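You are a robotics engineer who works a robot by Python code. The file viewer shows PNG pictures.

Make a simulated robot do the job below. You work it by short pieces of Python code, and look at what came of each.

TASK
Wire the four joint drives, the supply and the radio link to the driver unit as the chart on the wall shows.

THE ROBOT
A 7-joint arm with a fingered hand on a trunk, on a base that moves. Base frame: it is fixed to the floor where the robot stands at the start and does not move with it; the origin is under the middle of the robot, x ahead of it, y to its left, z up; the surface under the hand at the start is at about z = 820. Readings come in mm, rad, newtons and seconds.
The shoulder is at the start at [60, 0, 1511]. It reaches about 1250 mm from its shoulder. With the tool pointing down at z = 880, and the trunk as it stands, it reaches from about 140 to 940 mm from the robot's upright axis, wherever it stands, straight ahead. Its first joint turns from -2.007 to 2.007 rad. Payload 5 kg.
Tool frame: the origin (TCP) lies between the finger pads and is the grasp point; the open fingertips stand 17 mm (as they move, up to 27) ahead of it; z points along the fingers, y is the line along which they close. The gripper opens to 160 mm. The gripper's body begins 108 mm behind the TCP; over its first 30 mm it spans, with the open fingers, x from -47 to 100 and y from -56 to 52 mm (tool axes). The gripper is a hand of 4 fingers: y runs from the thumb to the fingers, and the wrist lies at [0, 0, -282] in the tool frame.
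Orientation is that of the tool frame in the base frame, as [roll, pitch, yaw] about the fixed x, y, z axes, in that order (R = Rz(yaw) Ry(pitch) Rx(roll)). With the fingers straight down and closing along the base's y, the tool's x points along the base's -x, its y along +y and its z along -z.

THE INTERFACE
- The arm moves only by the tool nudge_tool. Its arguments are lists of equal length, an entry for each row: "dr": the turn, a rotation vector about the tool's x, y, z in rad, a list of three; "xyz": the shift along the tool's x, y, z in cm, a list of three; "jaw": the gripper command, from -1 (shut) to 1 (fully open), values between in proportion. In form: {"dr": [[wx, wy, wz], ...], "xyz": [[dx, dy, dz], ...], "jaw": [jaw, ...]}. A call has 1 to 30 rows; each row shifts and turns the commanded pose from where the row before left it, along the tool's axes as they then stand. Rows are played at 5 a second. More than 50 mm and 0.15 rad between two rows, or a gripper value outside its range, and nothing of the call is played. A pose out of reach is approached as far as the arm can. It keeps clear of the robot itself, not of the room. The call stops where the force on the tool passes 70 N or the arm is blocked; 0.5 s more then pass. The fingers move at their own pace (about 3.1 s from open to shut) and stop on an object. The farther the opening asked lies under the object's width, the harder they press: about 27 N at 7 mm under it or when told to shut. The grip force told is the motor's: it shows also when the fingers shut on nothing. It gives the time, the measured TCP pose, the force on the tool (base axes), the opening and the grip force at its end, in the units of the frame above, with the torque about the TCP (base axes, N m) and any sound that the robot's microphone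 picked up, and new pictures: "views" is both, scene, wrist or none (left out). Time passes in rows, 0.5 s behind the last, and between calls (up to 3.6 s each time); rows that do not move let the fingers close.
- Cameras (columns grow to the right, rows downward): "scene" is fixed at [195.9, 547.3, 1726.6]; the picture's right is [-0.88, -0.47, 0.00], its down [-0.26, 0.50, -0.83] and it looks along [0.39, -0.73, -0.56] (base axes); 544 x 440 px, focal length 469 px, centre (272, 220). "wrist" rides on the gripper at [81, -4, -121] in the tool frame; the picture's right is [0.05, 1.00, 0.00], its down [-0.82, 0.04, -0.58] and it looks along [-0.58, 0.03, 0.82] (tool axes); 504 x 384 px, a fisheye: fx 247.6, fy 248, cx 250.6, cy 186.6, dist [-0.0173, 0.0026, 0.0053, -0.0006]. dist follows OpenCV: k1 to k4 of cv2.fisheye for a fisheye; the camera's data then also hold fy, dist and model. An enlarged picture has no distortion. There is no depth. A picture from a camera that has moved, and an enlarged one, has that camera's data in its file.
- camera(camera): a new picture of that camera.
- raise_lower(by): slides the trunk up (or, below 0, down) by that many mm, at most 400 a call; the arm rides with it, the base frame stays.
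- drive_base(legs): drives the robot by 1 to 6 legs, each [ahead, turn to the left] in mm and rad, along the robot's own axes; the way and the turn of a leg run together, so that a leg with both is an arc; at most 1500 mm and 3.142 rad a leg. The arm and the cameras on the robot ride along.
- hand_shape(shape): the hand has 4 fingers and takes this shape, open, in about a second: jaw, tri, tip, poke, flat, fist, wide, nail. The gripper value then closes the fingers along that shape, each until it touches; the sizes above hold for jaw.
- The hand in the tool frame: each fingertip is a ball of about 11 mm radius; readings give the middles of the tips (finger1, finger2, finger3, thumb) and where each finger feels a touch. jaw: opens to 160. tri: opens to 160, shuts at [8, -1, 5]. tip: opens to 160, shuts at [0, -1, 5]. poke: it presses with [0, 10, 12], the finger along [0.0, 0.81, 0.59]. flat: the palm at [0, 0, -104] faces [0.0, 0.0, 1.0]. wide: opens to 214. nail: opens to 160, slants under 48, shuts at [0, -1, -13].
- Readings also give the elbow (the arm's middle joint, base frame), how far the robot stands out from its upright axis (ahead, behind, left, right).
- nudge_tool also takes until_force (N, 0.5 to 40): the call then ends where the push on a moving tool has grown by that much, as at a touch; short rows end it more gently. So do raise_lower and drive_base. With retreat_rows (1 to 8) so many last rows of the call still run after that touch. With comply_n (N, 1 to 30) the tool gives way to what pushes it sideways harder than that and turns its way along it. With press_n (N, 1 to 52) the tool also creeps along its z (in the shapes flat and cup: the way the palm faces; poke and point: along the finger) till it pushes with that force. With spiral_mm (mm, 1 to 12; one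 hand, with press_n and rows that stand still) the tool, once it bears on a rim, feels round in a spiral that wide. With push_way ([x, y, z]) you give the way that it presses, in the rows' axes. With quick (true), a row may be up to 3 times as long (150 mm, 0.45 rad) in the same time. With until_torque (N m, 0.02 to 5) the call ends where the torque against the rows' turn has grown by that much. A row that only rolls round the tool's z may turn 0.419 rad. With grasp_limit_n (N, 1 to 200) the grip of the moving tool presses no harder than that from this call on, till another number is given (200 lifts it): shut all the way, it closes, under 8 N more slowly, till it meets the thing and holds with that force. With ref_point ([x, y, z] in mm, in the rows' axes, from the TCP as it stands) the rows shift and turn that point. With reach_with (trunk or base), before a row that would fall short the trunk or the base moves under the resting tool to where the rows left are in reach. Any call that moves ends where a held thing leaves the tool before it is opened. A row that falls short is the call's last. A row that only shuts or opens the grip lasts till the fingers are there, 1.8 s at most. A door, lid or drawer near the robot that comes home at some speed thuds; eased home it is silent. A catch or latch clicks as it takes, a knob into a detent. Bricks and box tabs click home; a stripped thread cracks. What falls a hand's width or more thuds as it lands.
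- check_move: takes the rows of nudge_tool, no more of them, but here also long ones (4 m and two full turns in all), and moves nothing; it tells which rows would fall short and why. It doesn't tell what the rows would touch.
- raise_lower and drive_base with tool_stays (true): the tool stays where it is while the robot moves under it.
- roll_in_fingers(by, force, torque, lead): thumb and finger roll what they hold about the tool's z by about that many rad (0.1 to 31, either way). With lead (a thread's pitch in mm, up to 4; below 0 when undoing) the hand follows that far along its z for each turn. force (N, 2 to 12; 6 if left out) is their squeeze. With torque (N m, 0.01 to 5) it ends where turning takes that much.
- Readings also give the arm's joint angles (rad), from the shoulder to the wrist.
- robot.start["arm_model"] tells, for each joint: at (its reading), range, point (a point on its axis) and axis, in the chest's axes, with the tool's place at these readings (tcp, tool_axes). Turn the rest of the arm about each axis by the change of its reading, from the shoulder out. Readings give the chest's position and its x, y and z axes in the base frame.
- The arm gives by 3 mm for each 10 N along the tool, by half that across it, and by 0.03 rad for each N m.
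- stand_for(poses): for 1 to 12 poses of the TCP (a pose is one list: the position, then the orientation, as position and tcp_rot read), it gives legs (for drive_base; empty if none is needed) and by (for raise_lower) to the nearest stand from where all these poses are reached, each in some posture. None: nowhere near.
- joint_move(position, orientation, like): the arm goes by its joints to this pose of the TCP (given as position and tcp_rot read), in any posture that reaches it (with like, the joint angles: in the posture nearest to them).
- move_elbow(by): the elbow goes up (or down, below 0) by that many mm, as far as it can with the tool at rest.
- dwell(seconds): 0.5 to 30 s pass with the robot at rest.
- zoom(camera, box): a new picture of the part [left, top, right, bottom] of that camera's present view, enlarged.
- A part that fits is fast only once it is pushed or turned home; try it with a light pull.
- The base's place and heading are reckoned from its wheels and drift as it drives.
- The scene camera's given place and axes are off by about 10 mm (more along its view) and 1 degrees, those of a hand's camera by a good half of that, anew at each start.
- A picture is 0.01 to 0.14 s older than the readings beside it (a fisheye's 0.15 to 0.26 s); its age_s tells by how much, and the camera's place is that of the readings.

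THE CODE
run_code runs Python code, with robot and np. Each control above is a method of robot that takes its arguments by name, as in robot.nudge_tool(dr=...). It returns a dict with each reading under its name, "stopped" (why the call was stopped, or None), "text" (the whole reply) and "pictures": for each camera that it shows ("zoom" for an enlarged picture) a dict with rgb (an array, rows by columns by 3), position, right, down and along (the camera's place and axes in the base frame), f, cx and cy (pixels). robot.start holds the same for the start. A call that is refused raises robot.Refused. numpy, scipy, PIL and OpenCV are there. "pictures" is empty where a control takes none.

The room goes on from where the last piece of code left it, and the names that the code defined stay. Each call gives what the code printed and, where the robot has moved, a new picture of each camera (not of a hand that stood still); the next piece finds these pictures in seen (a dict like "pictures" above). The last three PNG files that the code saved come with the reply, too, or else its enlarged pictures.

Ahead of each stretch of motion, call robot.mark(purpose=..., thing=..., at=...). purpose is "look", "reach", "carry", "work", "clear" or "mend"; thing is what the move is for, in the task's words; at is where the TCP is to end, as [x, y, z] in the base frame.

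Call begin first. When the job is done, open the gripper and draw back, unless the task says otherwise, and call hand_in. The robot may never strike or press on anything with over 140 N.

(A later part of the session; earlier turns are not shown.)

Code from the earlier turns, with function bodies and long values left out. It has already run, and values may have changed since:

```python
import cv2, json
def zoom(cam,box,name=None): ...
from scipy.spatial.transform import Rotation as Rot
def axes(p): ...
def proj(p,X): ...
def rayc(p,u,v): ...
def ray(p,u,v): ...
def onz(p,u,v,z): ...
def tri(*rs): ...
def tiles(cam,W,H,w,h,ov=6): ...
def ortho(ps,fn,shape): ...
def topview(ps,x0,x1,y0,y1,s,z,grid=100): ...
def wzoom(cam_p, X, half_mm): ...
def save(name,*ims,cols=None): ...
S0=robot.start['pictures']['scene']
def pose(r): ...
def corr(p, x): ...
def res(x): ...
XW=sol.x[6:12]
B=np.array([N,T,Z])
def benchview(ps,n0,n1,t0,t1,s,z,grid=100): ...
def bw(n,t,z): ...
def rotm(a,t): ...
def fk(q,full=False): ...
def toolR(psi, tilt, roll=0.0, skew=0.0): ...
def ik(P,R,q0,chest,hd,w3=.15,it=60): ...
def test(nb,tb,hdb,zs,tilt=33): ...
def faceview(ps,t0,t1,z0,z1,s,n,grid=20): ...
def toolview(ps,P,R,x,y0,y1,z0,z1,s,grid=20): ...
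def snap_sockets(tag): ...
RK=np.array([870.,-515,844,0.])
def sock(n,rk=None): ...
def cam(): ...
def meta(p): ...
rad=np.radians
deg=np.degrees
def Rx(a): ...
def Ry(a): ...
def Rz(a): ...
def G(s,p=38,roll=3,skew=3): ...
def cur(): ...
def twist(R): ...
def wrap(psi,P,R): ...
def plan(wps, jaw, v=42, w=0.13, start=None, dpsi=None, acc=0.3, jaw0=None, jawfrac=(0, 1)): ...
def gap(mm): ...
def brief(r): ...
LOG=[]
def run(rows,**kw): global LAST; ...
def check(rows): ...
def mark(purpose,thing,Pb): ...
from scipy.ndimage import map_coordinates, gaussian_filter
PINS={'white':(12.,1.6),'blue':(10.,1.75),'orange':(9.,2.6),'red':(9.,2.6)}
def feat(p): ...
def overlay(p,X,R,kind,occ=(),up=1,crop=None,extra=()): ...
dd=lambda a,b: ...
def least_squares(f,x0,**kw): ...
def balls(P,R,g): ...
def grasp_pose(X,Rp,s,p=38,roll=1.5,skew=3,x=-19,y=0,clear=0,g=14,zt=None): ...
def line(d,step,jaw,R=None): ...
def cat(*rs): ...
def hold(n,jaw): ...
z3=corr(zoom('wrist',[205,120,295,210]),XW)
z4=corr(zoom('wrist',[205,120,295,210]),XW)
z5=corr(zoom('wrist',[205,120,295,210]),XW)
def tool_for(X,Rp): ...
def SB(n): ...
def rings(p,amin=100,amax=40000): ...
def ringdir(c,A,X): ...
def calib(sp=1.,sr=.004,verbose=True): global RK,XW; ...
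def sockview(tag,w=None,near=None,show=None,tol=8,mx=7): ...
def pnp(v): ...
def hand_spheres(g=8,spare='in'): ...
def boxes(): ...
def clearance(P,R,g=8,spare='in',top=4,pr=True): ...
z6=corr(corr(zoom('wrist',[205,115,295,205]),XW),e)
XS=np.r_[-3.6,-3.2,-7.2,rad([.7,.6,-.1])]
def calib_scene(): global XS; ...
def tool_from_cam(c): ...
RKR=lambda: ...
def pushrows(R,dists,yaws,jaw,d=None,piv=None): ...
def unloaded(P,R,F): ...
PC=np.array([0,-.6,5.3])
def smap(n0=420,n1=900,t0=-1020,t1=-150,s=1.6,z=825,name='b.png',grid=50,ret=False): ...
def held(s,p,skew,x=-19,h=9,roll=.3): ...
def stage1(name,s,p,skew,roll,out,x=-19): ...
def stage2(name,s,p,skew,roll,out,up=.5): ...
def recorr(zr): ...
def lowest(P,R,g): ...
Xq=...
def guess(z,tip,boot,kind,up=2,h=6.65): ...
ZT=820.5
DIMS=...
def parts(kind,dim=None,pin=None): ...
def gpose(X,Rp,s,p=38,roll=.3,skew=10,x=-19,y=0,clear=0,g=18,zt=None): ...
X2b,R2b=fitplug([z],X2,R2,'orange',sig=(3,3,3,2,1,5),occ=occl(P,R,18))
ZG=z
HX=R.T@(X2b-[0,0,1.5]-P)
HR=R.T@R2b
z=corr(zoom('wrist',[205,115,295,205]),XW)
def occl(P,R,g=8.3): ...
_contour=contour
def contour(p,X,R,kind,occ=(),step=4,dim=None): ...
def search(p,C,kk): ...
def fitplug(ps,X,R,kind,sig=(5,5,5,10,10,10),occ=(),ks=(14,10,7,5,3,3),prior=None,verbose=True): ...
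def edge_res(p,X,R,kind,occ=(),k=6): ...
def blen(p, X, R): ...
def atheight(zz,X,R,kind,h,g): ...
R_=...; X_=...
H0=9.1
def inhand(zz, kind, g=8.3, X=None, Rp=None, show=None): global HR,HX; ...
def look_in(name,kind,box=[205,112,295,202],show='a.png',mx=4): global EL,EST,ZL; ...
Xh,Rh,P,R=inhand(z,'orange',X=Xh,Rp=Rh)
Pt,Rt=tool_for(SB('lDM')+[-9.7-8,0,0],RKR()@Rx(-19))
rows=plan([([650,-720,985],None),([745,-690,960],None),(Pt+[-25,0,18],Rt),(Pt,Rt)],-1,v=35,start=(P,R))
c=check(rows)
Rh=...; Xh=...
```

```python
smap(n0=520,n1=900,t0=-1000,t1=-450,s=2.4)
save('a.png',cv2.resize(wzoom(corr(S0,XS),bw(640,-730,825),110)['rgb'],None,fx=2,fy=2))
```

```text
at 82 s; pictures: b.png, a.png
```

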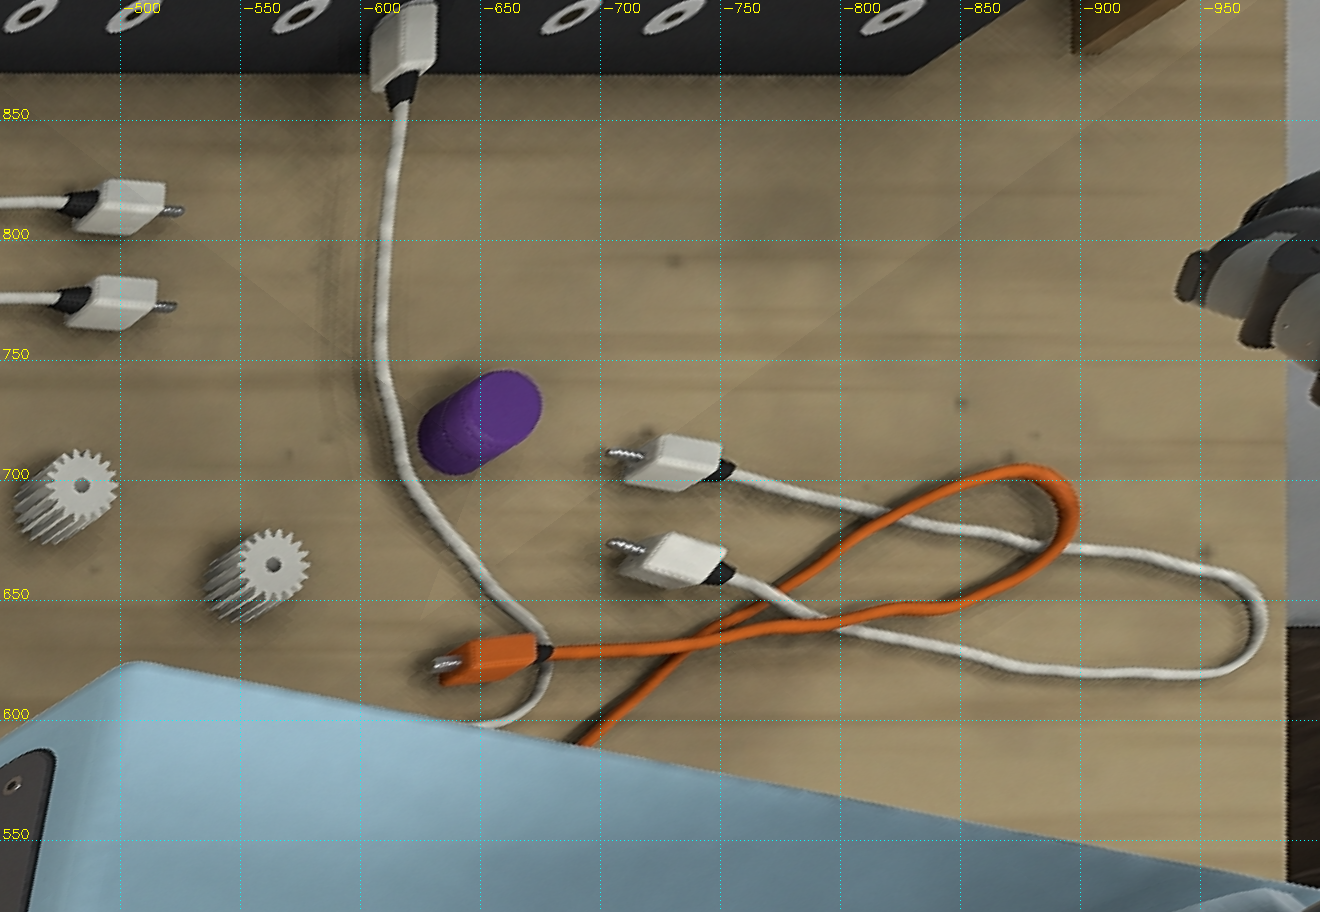

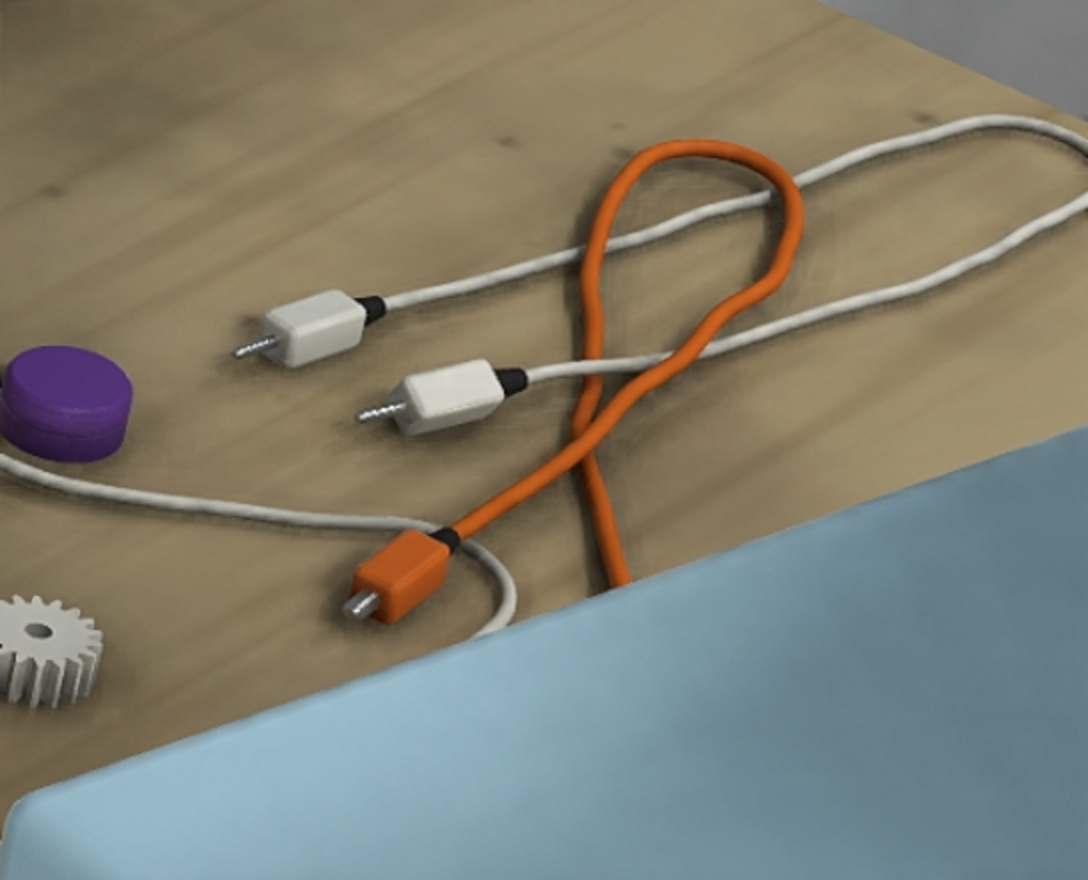

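```python
HXs,HRs=HX.copy(),HR.copy()
for zz,X_,R_ in((z4,np.array([618,-425.5,827]),Rz(67.2)),(z5,np.array([622.1,-434.5,898.2]),Rz(66.9)),(z6,np.array([827.7,-591.8,846.7]),Rx(-14.7))): inhand(zz,'white',X=X_,Rp=R_)
for l in LOG: print(l['t'],l['finger_gap'],l['finger_force'],l['fingertips'][1],l['fingertips'][3],l['fingertips'][0],l.get('touch'))
```

```text
in hand [ 8.1 -1.2 23.2] axis [78.6 -6.1 61.5] pinch x -17.4 rise by length -0.06
in hand [ 8.1 -1.2 23.2] axis [78.6 -5.7 61.6] pinch x -17.4 rise by length 0.04
in hand [ 7.9 -1.2 23.5] axis [77.4 -5.8 63. ] pinch x -17.6 rise by length -1.02
33.1 33.3 0.1 [0.0, 25.6, 6.1] [-0.5, -29.1, 3.8] [30.8, 125.4, -15.0] None
34.7 18.5 0.1 [-0.3, 19.2, 5.7] [-0.1, -20.6, 4.2] [30.8, 115.6, -6.6] None
37.0 18.5 0.0 [-0.3, 19.2, 5.7] [-0.1, -22.3, 4.0] [30.4, 122.9, -13.3] [None, None, None, [-8.0, -23.6, 18.8]]
38.1 18.4 0.0 [-0.3, 19.2, 5.7] [-0.1, -22.3, 4.0] [30.4, 122.9, -13.3] [None, None, None, [-7.9, -24.9, 19.2]]
40.0 8.3 12.4 [-0.3, 13.2, 6.5] [-0.1, -17.6, 5.0] [29.5, 108.3, -1.2] [None, [-1.9, 5.9, 8.3], [-35.7, 112.3, 2.0], [-1.6, -6.8, 7.7]]
42.0 8.3 12.2 [-0.3, 13.2, 6.5] [-0.1, -17.6, 5.0] [29.8, 95.9, 4.3] [None, [-1.9, 6.0, 8.8], None, [-1.7, -7.3, 7.4]]
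45.3 8.3 8.2 [0.0, 14.3, 6.0] [-0.1, -17.6, 5.0] [29.7, 93.8, 3.6] [None, [-1.9, 6.1, 8.2], None, [-2.6, -6.8, 6.6]]
46.7 7.5 11.9 [-0.3, 13.3, 6.1] [-0.3, -15.6, 4.4] [30.2, 94.5, 4.7] [None, [-2.5, 6.1, 8.2], None, [-2.5, -7.1, 7.5]]
48.2 7.5 11.5 [-0.3, 13.3, 6.1] [-0.3, -15.6, 4.4] [30.2, 94.5, 4.7] [None, [-1.7, 6.0, 9.0], None, [-1.8, -5.8, 8.3]]
50.8 7.5 11.5 [-0.3, 13.3, 6.1] [-0.3, -15.6, 4.4] [30.2, 94.5, 4.7] [None, [-1.7, 6.1, 8.4], None, [-2.4, -7.1, 8.0]]
53.4 8.2 12.0 [-0.3, 13.3, 6.1] [0.6, -14.6, 2.6] [30.2, 94.5, 4.7] [[40.3, 95.4, 3.5], [-3.2, 6.7, 9.1], None, [-1.6, -7.2, 8.2]]
56.4 16.3 0.0 [0.1, 19.7, 6.3] [0.2, -21.0, 4.0] [30.1, 124.1, -14.1] None
58.5 2.6 7.7 [-0.2, 10.3, 6.1] [-0.1, -14.9, 4.6] [29.9, 102.1, 1.3] [None, [0.0, 2.0, 7.2], None, [2.1, -5.7, 7.9]]
60.8 3.1 18.1 [-0.2, 10.3, 6.1] [-0.1, -13.9, 2.8] [29.3, 93.4, 4.7] [None, [1.2, 1.9, 7.5], None, [3.4, -5.4, 6.6]]
62.2 1.3 8.6 [-0.2, 10.3, 6.1] [0.3, -13.9, 3.8] [29.3, 93.4, 4.7] [None, [-0.1, 1.8, 8.4], None, [0.4, -4.1, 7.9]]
63.4 0.1 18.1 [-0.2, 10.3, 6.1] [0.3, -14.0, 4.3] [29.3, 93.4, 4.7] [None, [0.0, 1.8, 8.5], None, [0.1, -3.8, 6.6]]
66.5 21.6 0.0 [0.2, 21.6, 6.2] [0.0, -24.8, 5.2] [29.3, 125.6, -15.8] None
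70.9 21.7 0.1 [0.2, 21.6, 6.2] [0.0, -24.8, 5.2] [29.3, 125.6, -15.8] None
74.2 21.7 0.1 [0.2, 21.6, 6.2] [0.0, -24.8, 5.2] [29.3, 125.6, -15.8] None
75.6 17.4 0.2 [-0.4, 18.8, 6.2] [0.4, -20.6, 3.5] [29.6, 124.4, -13.6] [None, None, None, [-8.1, -23.9, 19.4]]
78.6 8.3 9.0 [0.4, 13.7, 5.6] [0.1, -16.9, 3.9] [29.8, 97.1, 4.5] [None, [-1.6, 6.1, 7.4], None, [-1.4, -7.2, 7.7]]
81.6 0.1 8.8 [0.8, 7.9, 6.6] [0.5, -12.6, 5.0] [30.2, 122.2, -11.9] None
at 82 s; pictures: none, as the robot has not moved
```

```python
def pregrasp(X,yaw,s,skew=6,h=38,g=20,x=-19,p=38):
    return gpose(np.r_[X[:2],827.],Rz(yaw),s,p=p,skew=skew,x=x,clear=h,g=g)
def look_plug(X,yaw,kind,half=42,g=20,show='a.png',fit=True):
    global ZP,EST,WP
    WP=corr(cam(),XW);X=np.r_[X[:2],827. if len(X)<3 else X[2]];Rp=Rz(yaw)
    ZP=corr(wzoom(WP,B.T@(X-13*Rp[:,0]),half),XW);EST=tool_from_cam(ZP)
    if not fit: save(show,cv2.resize(ZP['rgb'],None,fx=2,fy=2));return
    return refit(X,Rp,kind,g,show)
def refit(X,Rp,kind,g=20,show='a.png',roll=3,pitch=1):
    oc=occl(*EST,g)
    X,Rp=fitplug([ZP],X,Rp,kind,sig=(8,8,1,roll,pitch,10),occ=oc,ks=(40,28,20,14,10,7,5,3,3),verbose=False)
    Lb=blen(ZP,X,Rp);d=B@ZP['position']-(X-13*Rp[:,0]);dz=d*(Lb/26.03-1)
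    print('plug',X,'rpy',Rot.from_matrix(Rp).as_euler('xyz',degrees=True),'z by length %.1f'%(X+dz)[2],'tool z cam/read %.1f %.1f'%(EST[0][2],cur()[0][2]))
    if show: save(show,overlay(ZP,X,Rp,kind,oc,up=2))
    return X,Rp
Pq,Rq=pregrasp([621,-640],100,-1)
mark('mend','orange motor cable plug that slipped',Pq)
r=run(plan([(Pq,Rq)],gap(20),v=30))
look_plug([621,-640],100,'orange',half=50,fit=False)
```

```text
t 84.2 P [ 625.9 -660.8  878.4] psi -86.1 F [-0.1  0.5  0.6] gap 19.8 0.1 q [ 0.95  1.31  0.37  1.26 -0.02  1.17 -0.99] ch 1349.2 stopped: None
   > joints allow a turn about the tool's z of: [4.538, -2.618]
at 84 s; pictures: scene, wrist, a.png
```

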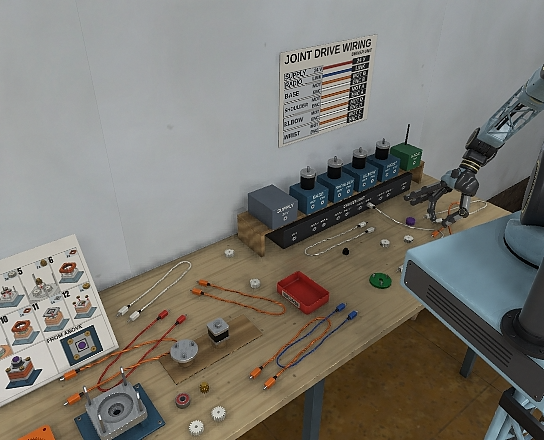

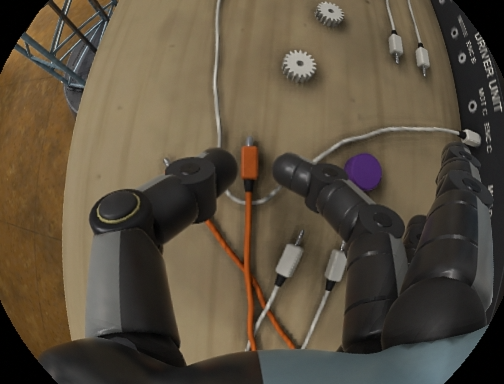

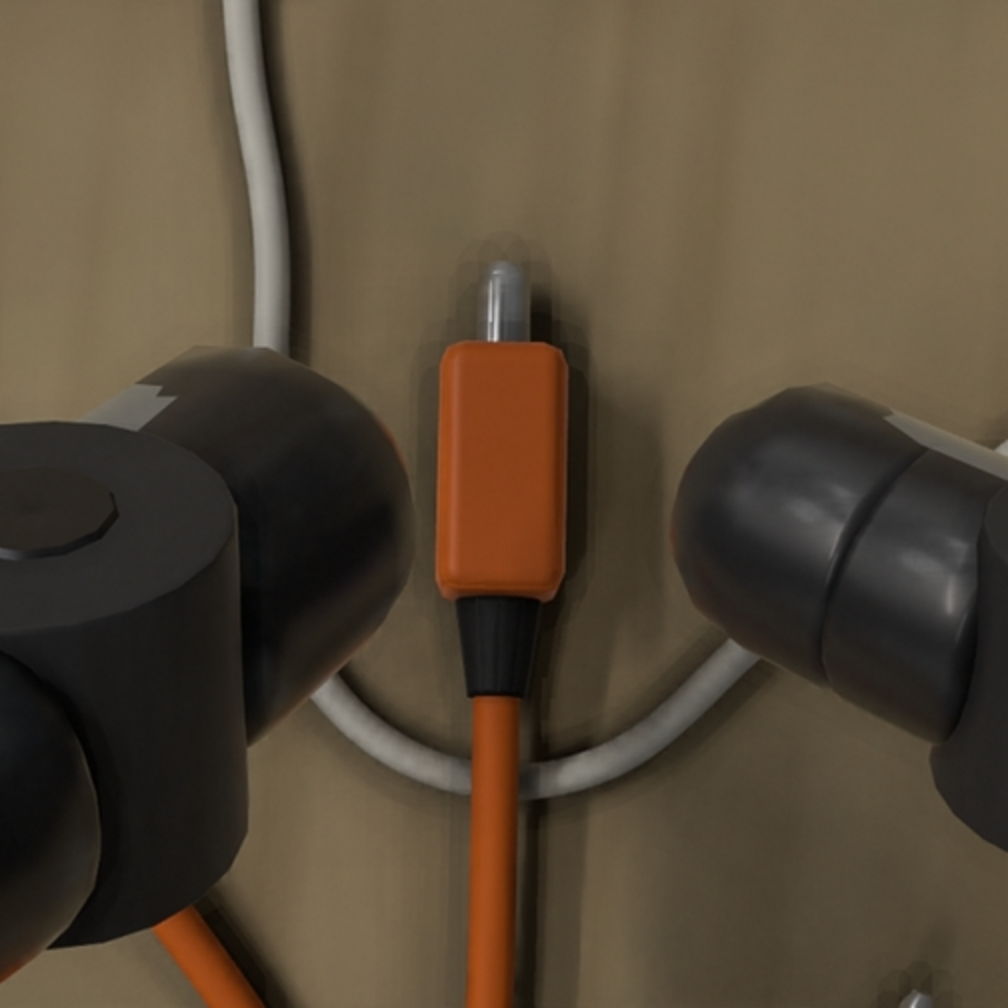

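```python
X2,R2=refit(*guess(ZP,(504,263),(497,695),'orange'),'orange',show=None)
def zt_est(X):
    # bench height in the frame of this picture: mean of what the camera data and the tool reading give
    return ZT+.5*(EST[0][2]-cur()[0][2])
ZT=820.2
zt=zt_est(X2);gp=lambda **k:gpose(X2,R2,-1,skew=6,zt=zt,**k)
W_=[gp(x=9,y=-5,clear=10),gp(x=9,y=-5,clear=.3),gp(x=0,y=.5,clear=.3),gp(x=-10,y=1.5,clear=.3),gp(x=-18.5,y=0,clear=-.5)]
rows=cat(plan(W_[:2],gap(18),start=EST,v=12),plan(W_[2:],gap(18),start=W_[1],v=5,acc=.5),hold(2,gap(18)))
r=run(rows)
def at_grasp(X,Rp,kind,g=18,show='a.png'):
    global EST,ZP,HX,HR
    ZP=corr(zoom('wrist',[205,115,295,205]),XW);EST=tool_from_cam(ZP);P,R=EST
    X,Rp=fitplug([ZP],X,Rp,kind,sig=(5,5,1,1,.5,6),occ=occl(P,R,g),ks=(24,14,10,7,5,3),verbose=False)
    X,Rp,P,R=inhand(ZP,kind,g,X,Rp,show=show);print('side offset %.1f'%((PC-HX)@HR[:,1]));return X,Rp
X2,R2=at_grasp(X2,R2,'orange')
```

```text
plug [ 621.7 -635.6  825.9] rpy [-0.   0.3 94.8] z by length 825.7 tool z cam/read 879.7 878.4
t 87.6 P [ 624.4 -658.3  840.6] psi 269.3 F [ 0.1 -1.   0.5] gap 18.2 0.0 q [ 0.96  1.36  0.37  1.27  0.01  1.09 -0.96] ch 1349.2 stopped: None
   > mean force: [0.22, 0.37, 0.25]
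   > joints allow a turn about the tool's z of: [4.538, -2.618]
in hand [ 8.8 -1.6 23.8] axis [78.4 -8.7 61.5] pinch x -18.4 rise by length -0.66
side offset 0.4
at 88 s; pictures: scene, wrist, a.png
```

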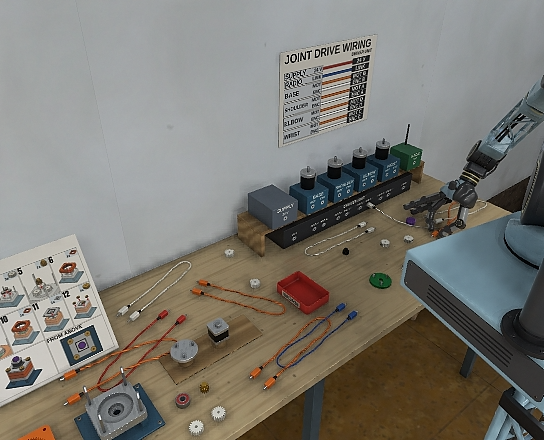

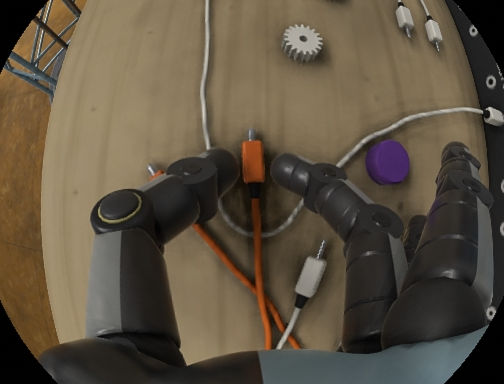

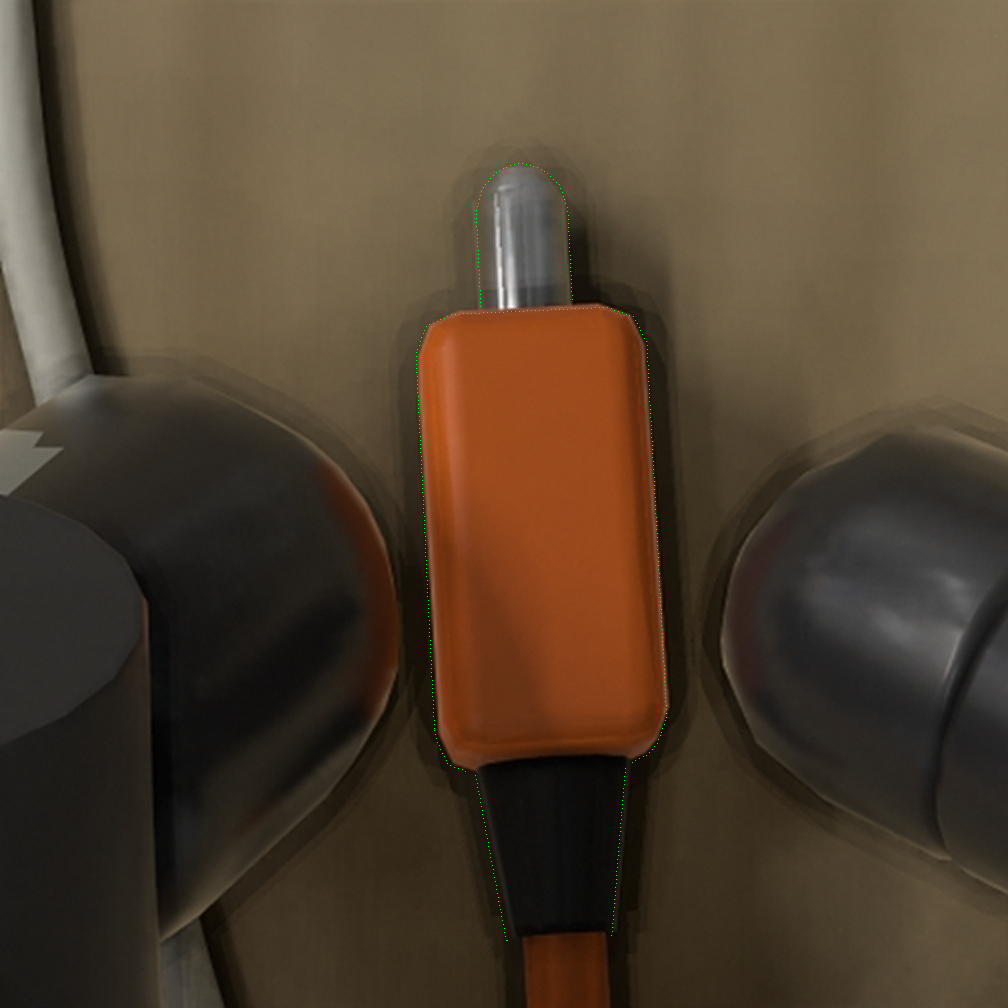

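```python
P,R=EST
mark('carry','orange motor cable, first plug to MOT D',SB('lDM')-[25,0,0])
def grab(down,lift,force=8,g=18,side=0.,fwd=0.):
    global EST
    P,R=EST;d=np.array([0,0,-down])-side*(R@HR[:,1])+fwd*(R@HR[:,0]);P=P+d
    pre=line(d,3,gap(g),R) if np.linalg.norm(d)>.3 else hold(0,0)
    r=run(cat(pre,hold(3,-1),plan([(P+[0,0,12],None),(P+lift,R)],-1,start=(P,R),v=20)),grasp_limit_n=force);return r
r=grab(1.8,[15,-15,75],side=.4)
z=corr(zoom('wrist',[205,115,295,205]),XW);Xh,Rh,P,R=inhand(z,'orange',show='a.png');EST=(P,R)
```

```text
t 90.8 P [ 640.2 -672.9  912.7] psi 269.3 F [ 0.6 -0.3  0.5] gap 7.7 3.4 q [ 0.96  1.26  0.38  1.28  0.03  1.17 -0.93] ch 1349.2 stopped: None
   > touch: [-, [-0.7, 5.3, 7.2], -, [-0.9, -8.0, 6.7]]
   > joints allow a turn about the tool's z of: [4.538, -2.618]
in hand [ 9.3 -2.2 24.2] axis [78.5 -7.2 61.5] pinch x -19.0 rise by length 0.09
at 91 s; pictures: scene, wrist, a.png
```

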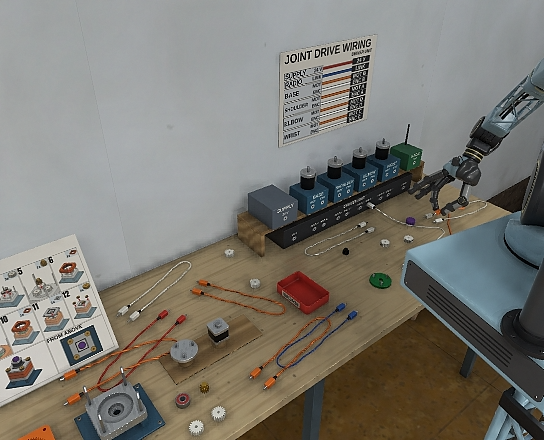

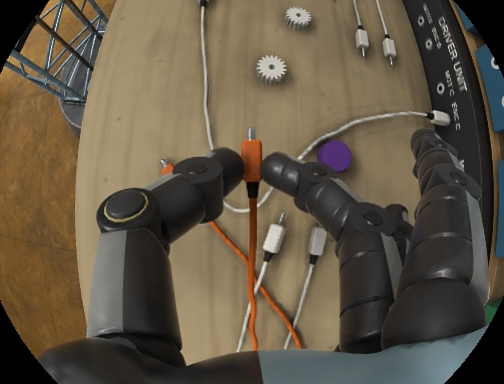

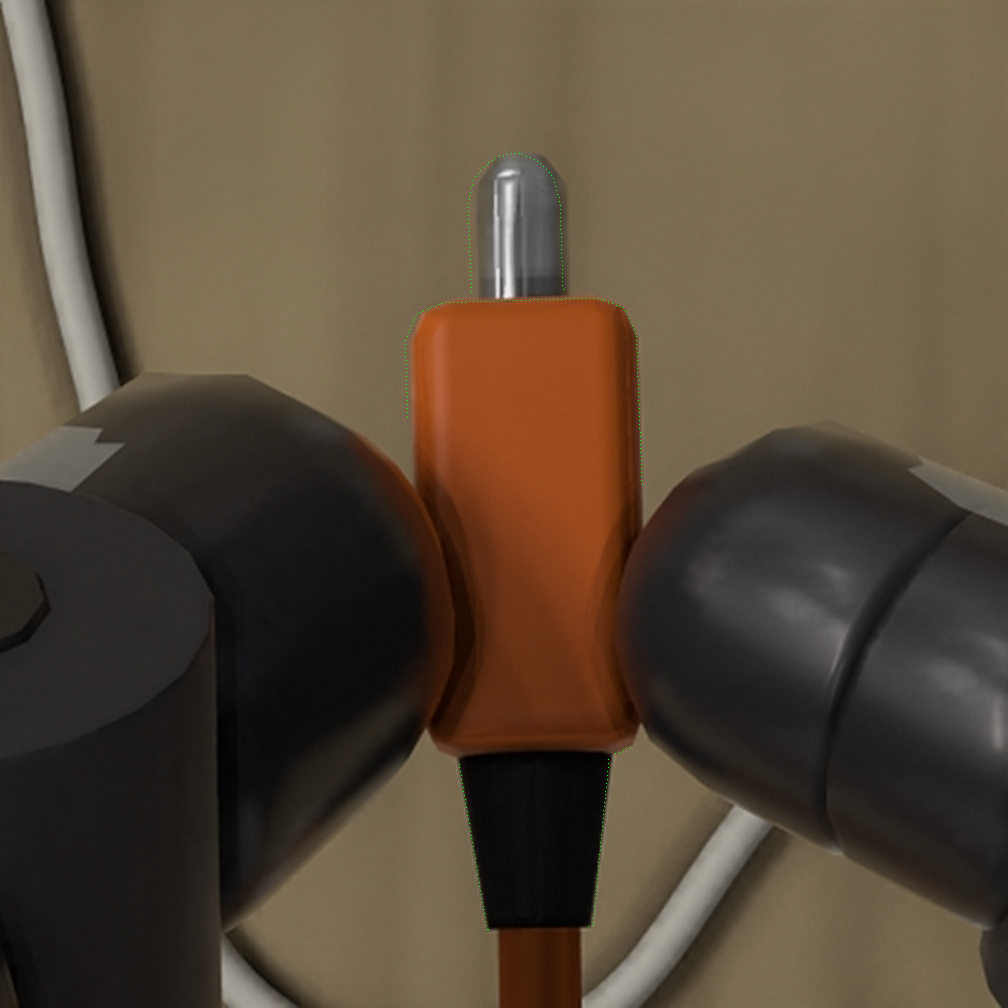

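```python
Pt,Rt=tool_for(SB('lDM')+[-9.7-8,0,0],RKR()@Rx(-20));clearance(*tool_for(SB('lDM')+[-3,0,0],RKR()@Rx(-20)))
rows=plan([([700,-695,935],None),([770,-680,910],None),(Pt+[-18,0,12],Rt),(Pt,Rt)],-1,v=30,start=EST);c=check(rows)
if 'every row is in reach' in c['text']:
    r=run(rows)
    if not r['stopped']: Xh,Rh=look_in('lDM','orange')
```

```text
clear: spare/drv-180 0.7, spare/driver 1.3, sparenail/driver 4.1, sparenail/shelf 4.1
17 rows: every row is in reach
fingertips at the last pose, as now bent (base frame): [[462.0, -1034.0, 912.0], [484.0, -955.0, 858.0], [415.0, -1022.0, 876.0], [498.0, -928.0, 848.0]]
t 94.7 P [ 831.3 -657.   856.6] psi 182.5 F [ 0.  0. -1.] gap 6.2 3.9 q [ 1.18  1.57  0.97  1.76  0.48 -0.7  -0.51] ch 1345.5 stopped: None
   > touch: [-, [-2.5, 5.0, 7.7], -, [-2.3, -7.8, 8.7]]
   > joints allow a turn about the tool's z of: [0.873, -5.76]
pnp ['lCM', 'lDE', 'lDM', 'lL', 'uWE', 'uWM'] cost 1.0 shift [ 0.5 -0.1 -0.5] turn [-0.04  0.05  0.05]
in hand [10.5 -4.2 25.1] axis [ 78.2 -10.8  61.4] pinch x -20.7 rise by length 5.00
tip-socket [-6.84 -0.1  -2.06] rpy [-20.1   0.9   1.8]
at 95 s; pictures: scene, wrist, a.png
```

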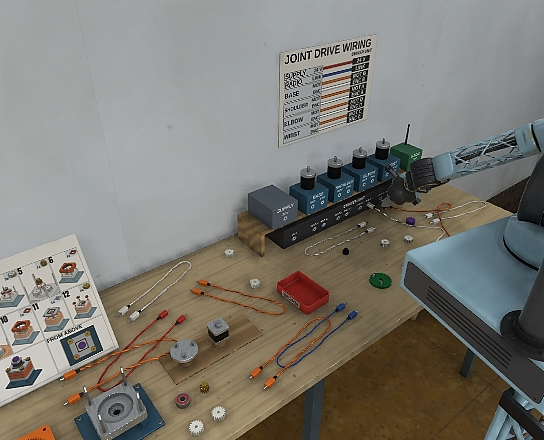

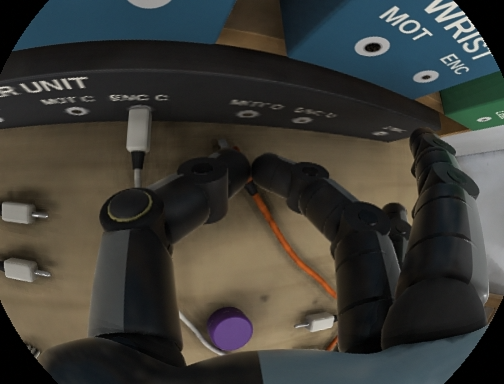

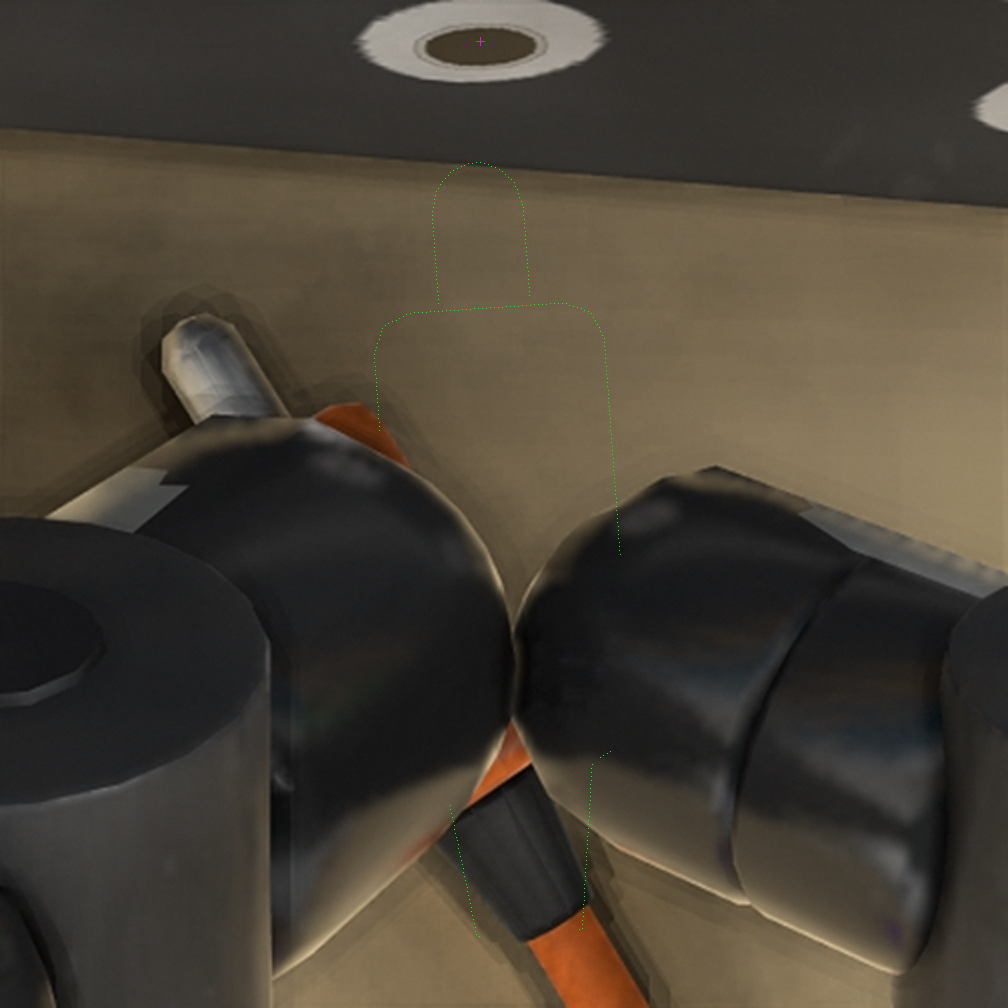

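```python
ZP=ZL;EST=tool_from_cam(ZP)
Xg,Rg_=guess(ZP,(197,316),(555,925),'orange');print(Xg,Rot.from_matrix(Rg_).as_euler('xyz',degrees=True))
def vgap(zz):
    P,R=tool_from_cam(zz);ys=np.arange(-12,12,.05);uv=proj(zz,(np.c_[np.zeros(len(ys)),ys,np.full(len(ys),5.3)]@R.T+P)@B)-.5
    v=np.stack([map_coordinates(zz['rgb'][...,c].astype(float),[uv[:,1],uv[:,0]],order=1) for c in range(3)],-1);return ys,v
save('a.png',*[cv2.convertScaleAbs(cv2.resize(q['rgb'][200:380,170:370],None,fx=2.5,fy=2.5),alpha=1.6) for q in(z4,z5,z6)])
smap(n0=520,n1=900,t0=-1000,t1=-450,s=2.4)
for s_ in(-1,1):
    for yaw in(30,20,10,0):
        print(s_,yaw,end='');clearance(*gpose(Xg,Rz(yaw),s_,p=34,roll=-1,skew=2,clear=3),g=18,spare='both',top=3)
```

```text
[ 851.6 -650.8  826.9] [ 0.   0.  30.2]
-1 30   clear: spare/driver -40.2, sparenail/driver -30.4, sparenail/table -12.7
-1 20   clear: sparenail/driver -27.7, spare/driver -25.3, sparenail/table -12.7
-1 10   clear: sparenail/table -12.7, sparenail/driver -10.9, spare/table -10.8
-1 0   clear: sparenail/table -12.7, spare/table -10.8, thnail/table 2.7
1 30   clear: sparenail/table -12.7, spare/table -10.8, thnail/table 2.7
1 20   clear: sparenail/table -12.7, spare/table -10.8, thnail/table 2.7
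1 10   clear: sparenail/table -12.7, spare/table -10.8, thnail/table 2.7
1 0   clear: sparenail/table -12.7, spare/table -10.8, thnail/table 2.7
at 95 s; pictures: a.png, b.png
```

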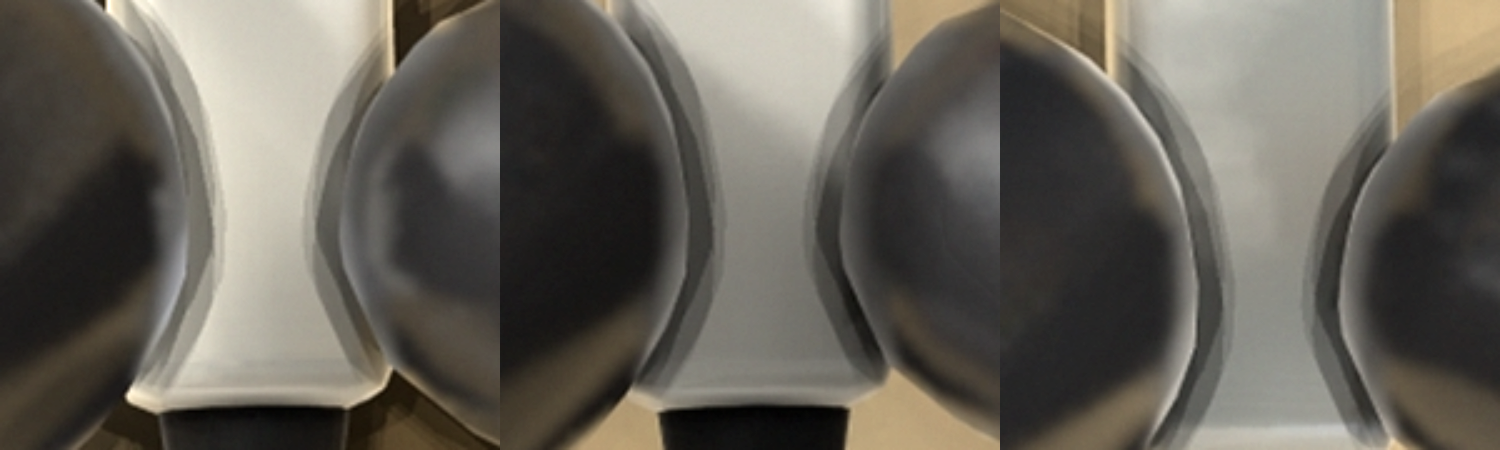

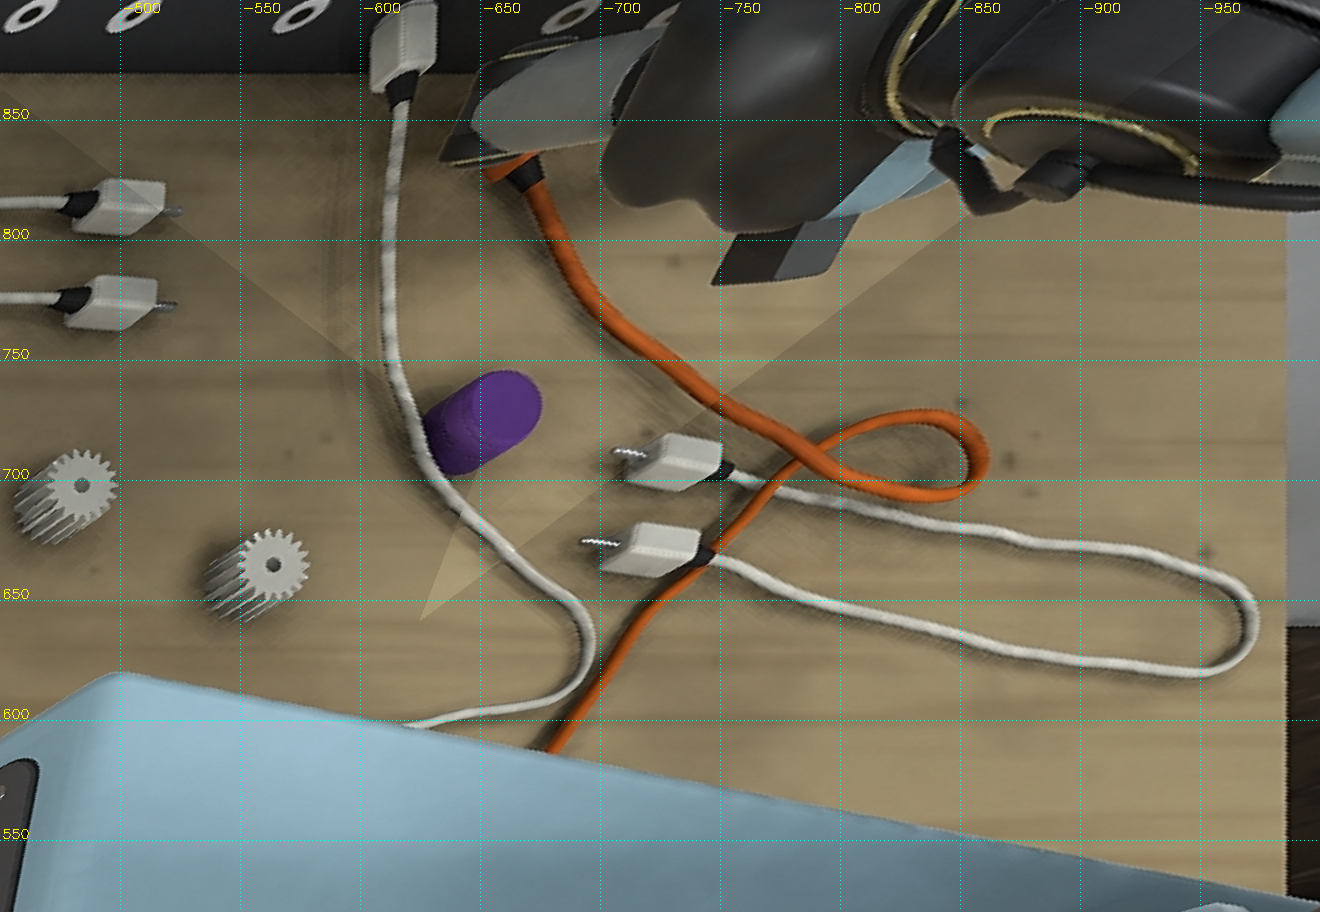

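```python
ZT=820.5
def at(n,t,yaw,s,clear,g,p=34,roll=-1,skew=2,zt=None):
    return gpose(np.array([n,t,0.]),Rz(yaw),s,p=p,roll=roll,skew=skew,x=0,clear=clear,g=g,zt=ZT if zt is None else zt)
W_=[at(826,-662,0,-1,22,26),at(828,-662,0,-1,1,26),at(828,-650.5,0,-1,1,26)]
for w_ in W_: clearance(*w_,g=26,spare='out')
mark('mend','orange motor cable plug that slipped',W_[-1][0])
r=run(cat(hold(2,gap(26)),plan(W_[:2],gap(26),start=EST,v=10,w=.08),plan(W_[2:],gap(26),start=W_[1],v=4,acc=.5)))
ZP=corr(zoom('wrist',[195,105,305,215]),XW);EST=tool_from_cam(ZP);save('a.png',cv2.resize(ZP['rgb'],None,fx=2,fy=2))
```

```text
clear: thnail/table 21.9, f2nail/table 22.0, spare/table 23.5, f2/table 25.2
   clear: thnail/table 0.9, f2nail/table 1.0, spare/table 2.5, f2/table 4.2
   clear: thnail/table 0.9, f2nail/table 1.0, spare/table 2.5, f2/table 4.2
t 99.4 P [ 826.  -651.6  840.3] psi 177.4 F [-0.4  0.5 -0.3] gap 26.5 0.0 q [ 1.07  1.41  0.76  1.62  1.15 -0.22 -0.75] ch 1349.8 stopped: None
   > joints allow a turn about the tool's z of: [2.618, -5.934]
at 99 s; pictures: scene, wrist, a.png
```

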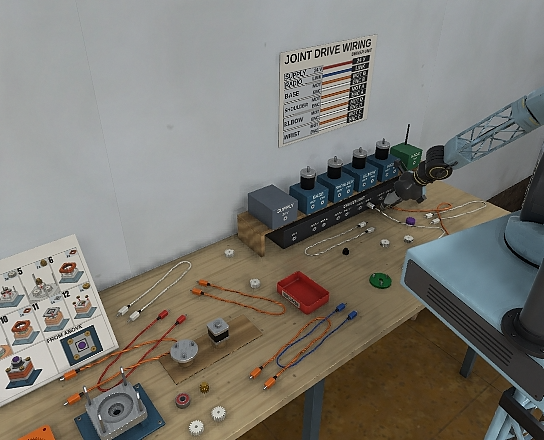

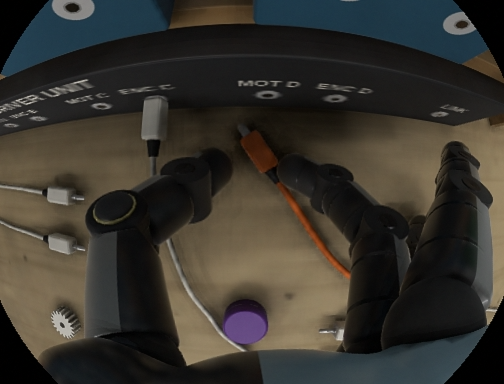

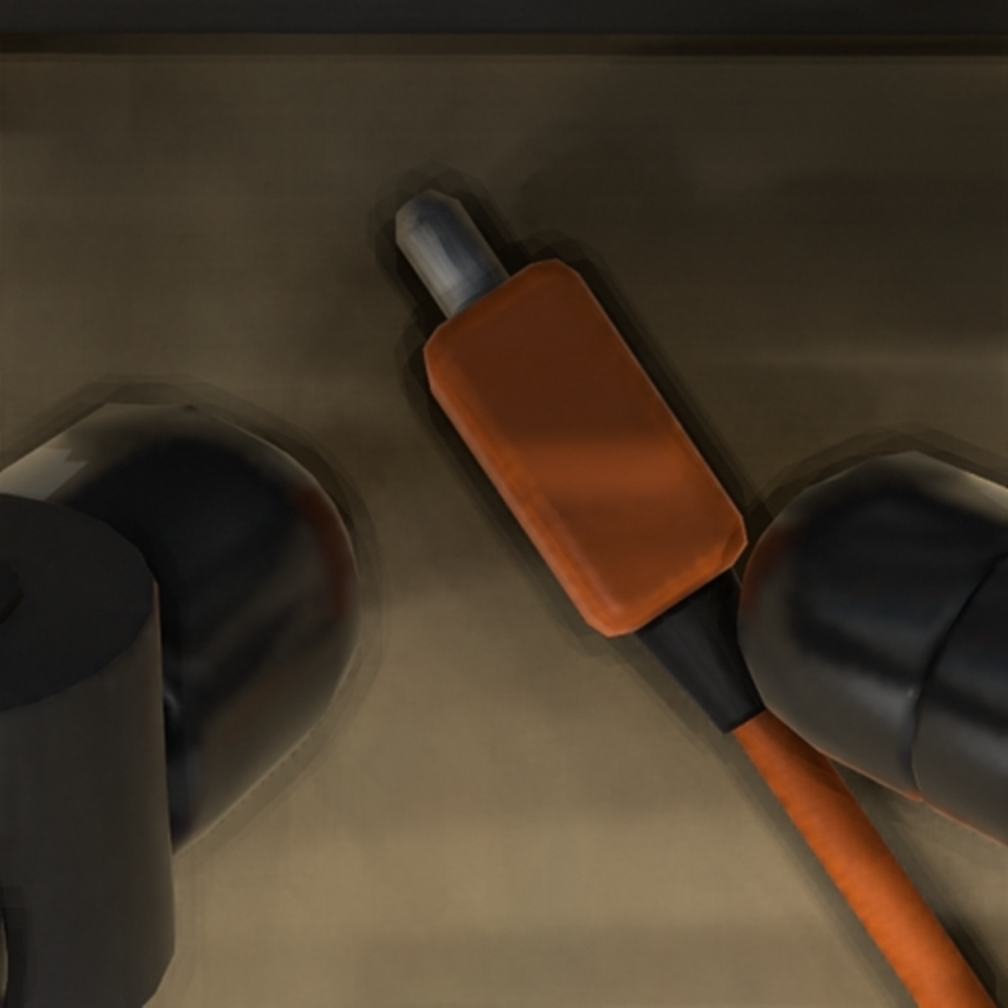

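```python
P,R=EST
r=run(plan([(P+[-2,9,0],R)],gap(18),start=EST,v=2.5,acc=.6,jaw0=gap(23)))
ZP=corr(zoom('wrist',[195,105,305,215]),XW);EST=tool_from_cam(ZP);save('a.png',cv2.resize(ZP['rgb'],None,fx=2,fy=2))
```

```text
t 100.9 P [ 822.  -641.7  841.7] psi 177.3 F [ 1.2 -0.3 -0.1] gap 17.7 0.1 q [ 1.09  1.42  0.8   1.64  1.1  -0.26 -0.73] ch 1349.5 stopped: None
   > touch: [-, [-5.5, 15.5, 11.9], -, -]
   > joints allow a turn about the tool's z of: [2.269, -5.934]
at 101 s; pictures: scene, wrist, a.png
```

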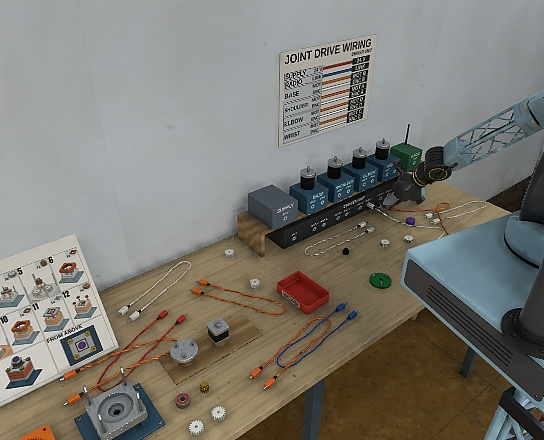

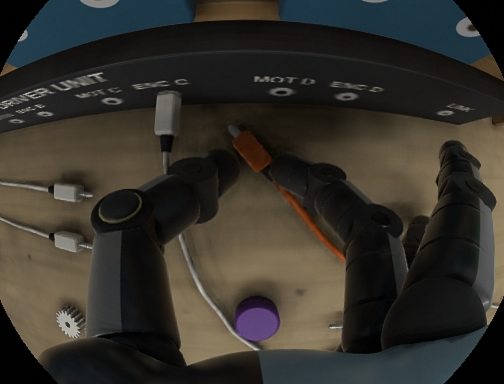

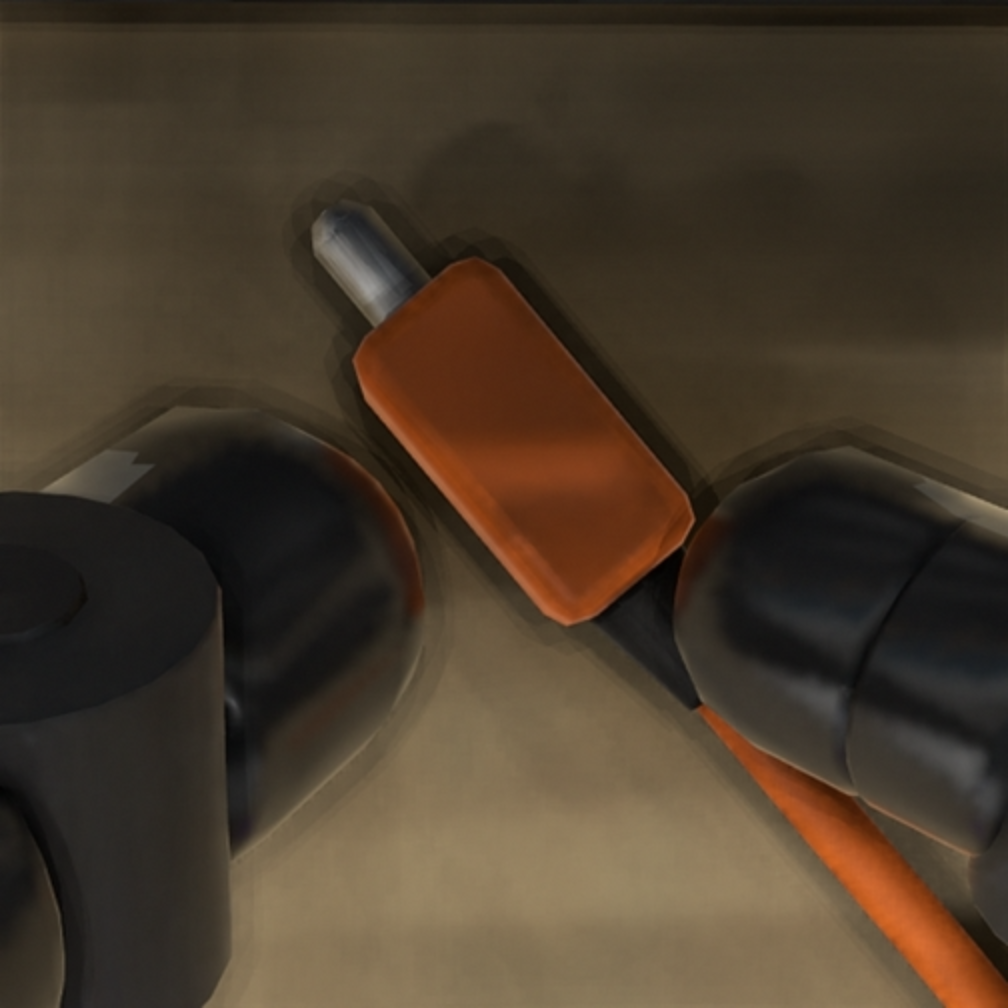

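```python
X2,R2=refit(*guess(ZP,(328,212),(722,690),'orange'),'orange',g=18,show=None)
yaw=Rot.from_matrix(R2).as_euler('xyz',degrees=True)[2]
GP=dict(p=34,roll=-1,skew=2)
Pq,Rq=gpose(X2,R2,1,x=-22,clear=30,g=20,zt=ZT,**GP);clearance(Pq,Rq,g=20,spare='out');clearance(*gpose(X2,R2,1,x=-18,clear=0,g=18,zt=ZT,**GP),g=18,spare='out',top=8)
P,R=EST
def sweep_clear(rows,start=None,g=20,spare='out',skip=0):
    p,R=start or cur();m=[]
    for d,x in zip(rows['dr'],rows['xyz']):
        p=p+R@np.array(x)*10;R=R@Rot.from_rotvec(d).as_matrix();m.append(clearance(p,R,g,spare,pr=False))
    print('path clearance',np.round(m).astype(int).tolist())
rows=plan([(P+[-6,-2,35],R),([730,-650,985],None),(Pq+[-35,-20,50],Rq),(Pq,Rq)],gap(20),start=EST,dpsi='ccw',w=.145);sweep_clear(rows,EST);c=check(rows)
```

```text
plug [ 848.1 -632.6  825.9] rpy [-4.9 -0.3 40.1] z by length 826.2 tool z cam/read 841.6 841.7
   clear: th/drv-180 9.8, th/driver 13.8, thnail/driver 14.2, th/shelf 19.7
   clear: thnail/table -0.1, f2nail/table 0.1, spare/table 1.5, th/table 3.2, f2/table 3.3, sparenail/table 4.9, th/driver 6.9, thnail/driver 11.8
path clearance [13, 26, 32, 26, 15, 3, -7, -15, -17, -19, -15, -11, -6, -7, -5, 0, 7, 11, 18, 27, 39, 51, 64, 77, 90, 103, 106, 96, 85, 73, 51, 28, 15, 10]
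34 rows: every row is in reach
fingertips at the last pose, as now bent (base frame): [[418.0, -824.0, 866.0], [486.0, -912.0, 866.0], [466.0, -808.0, 899.0], [497.0, -952.0, 869.0]]
at 101 s; pictures: scene, wrist
```

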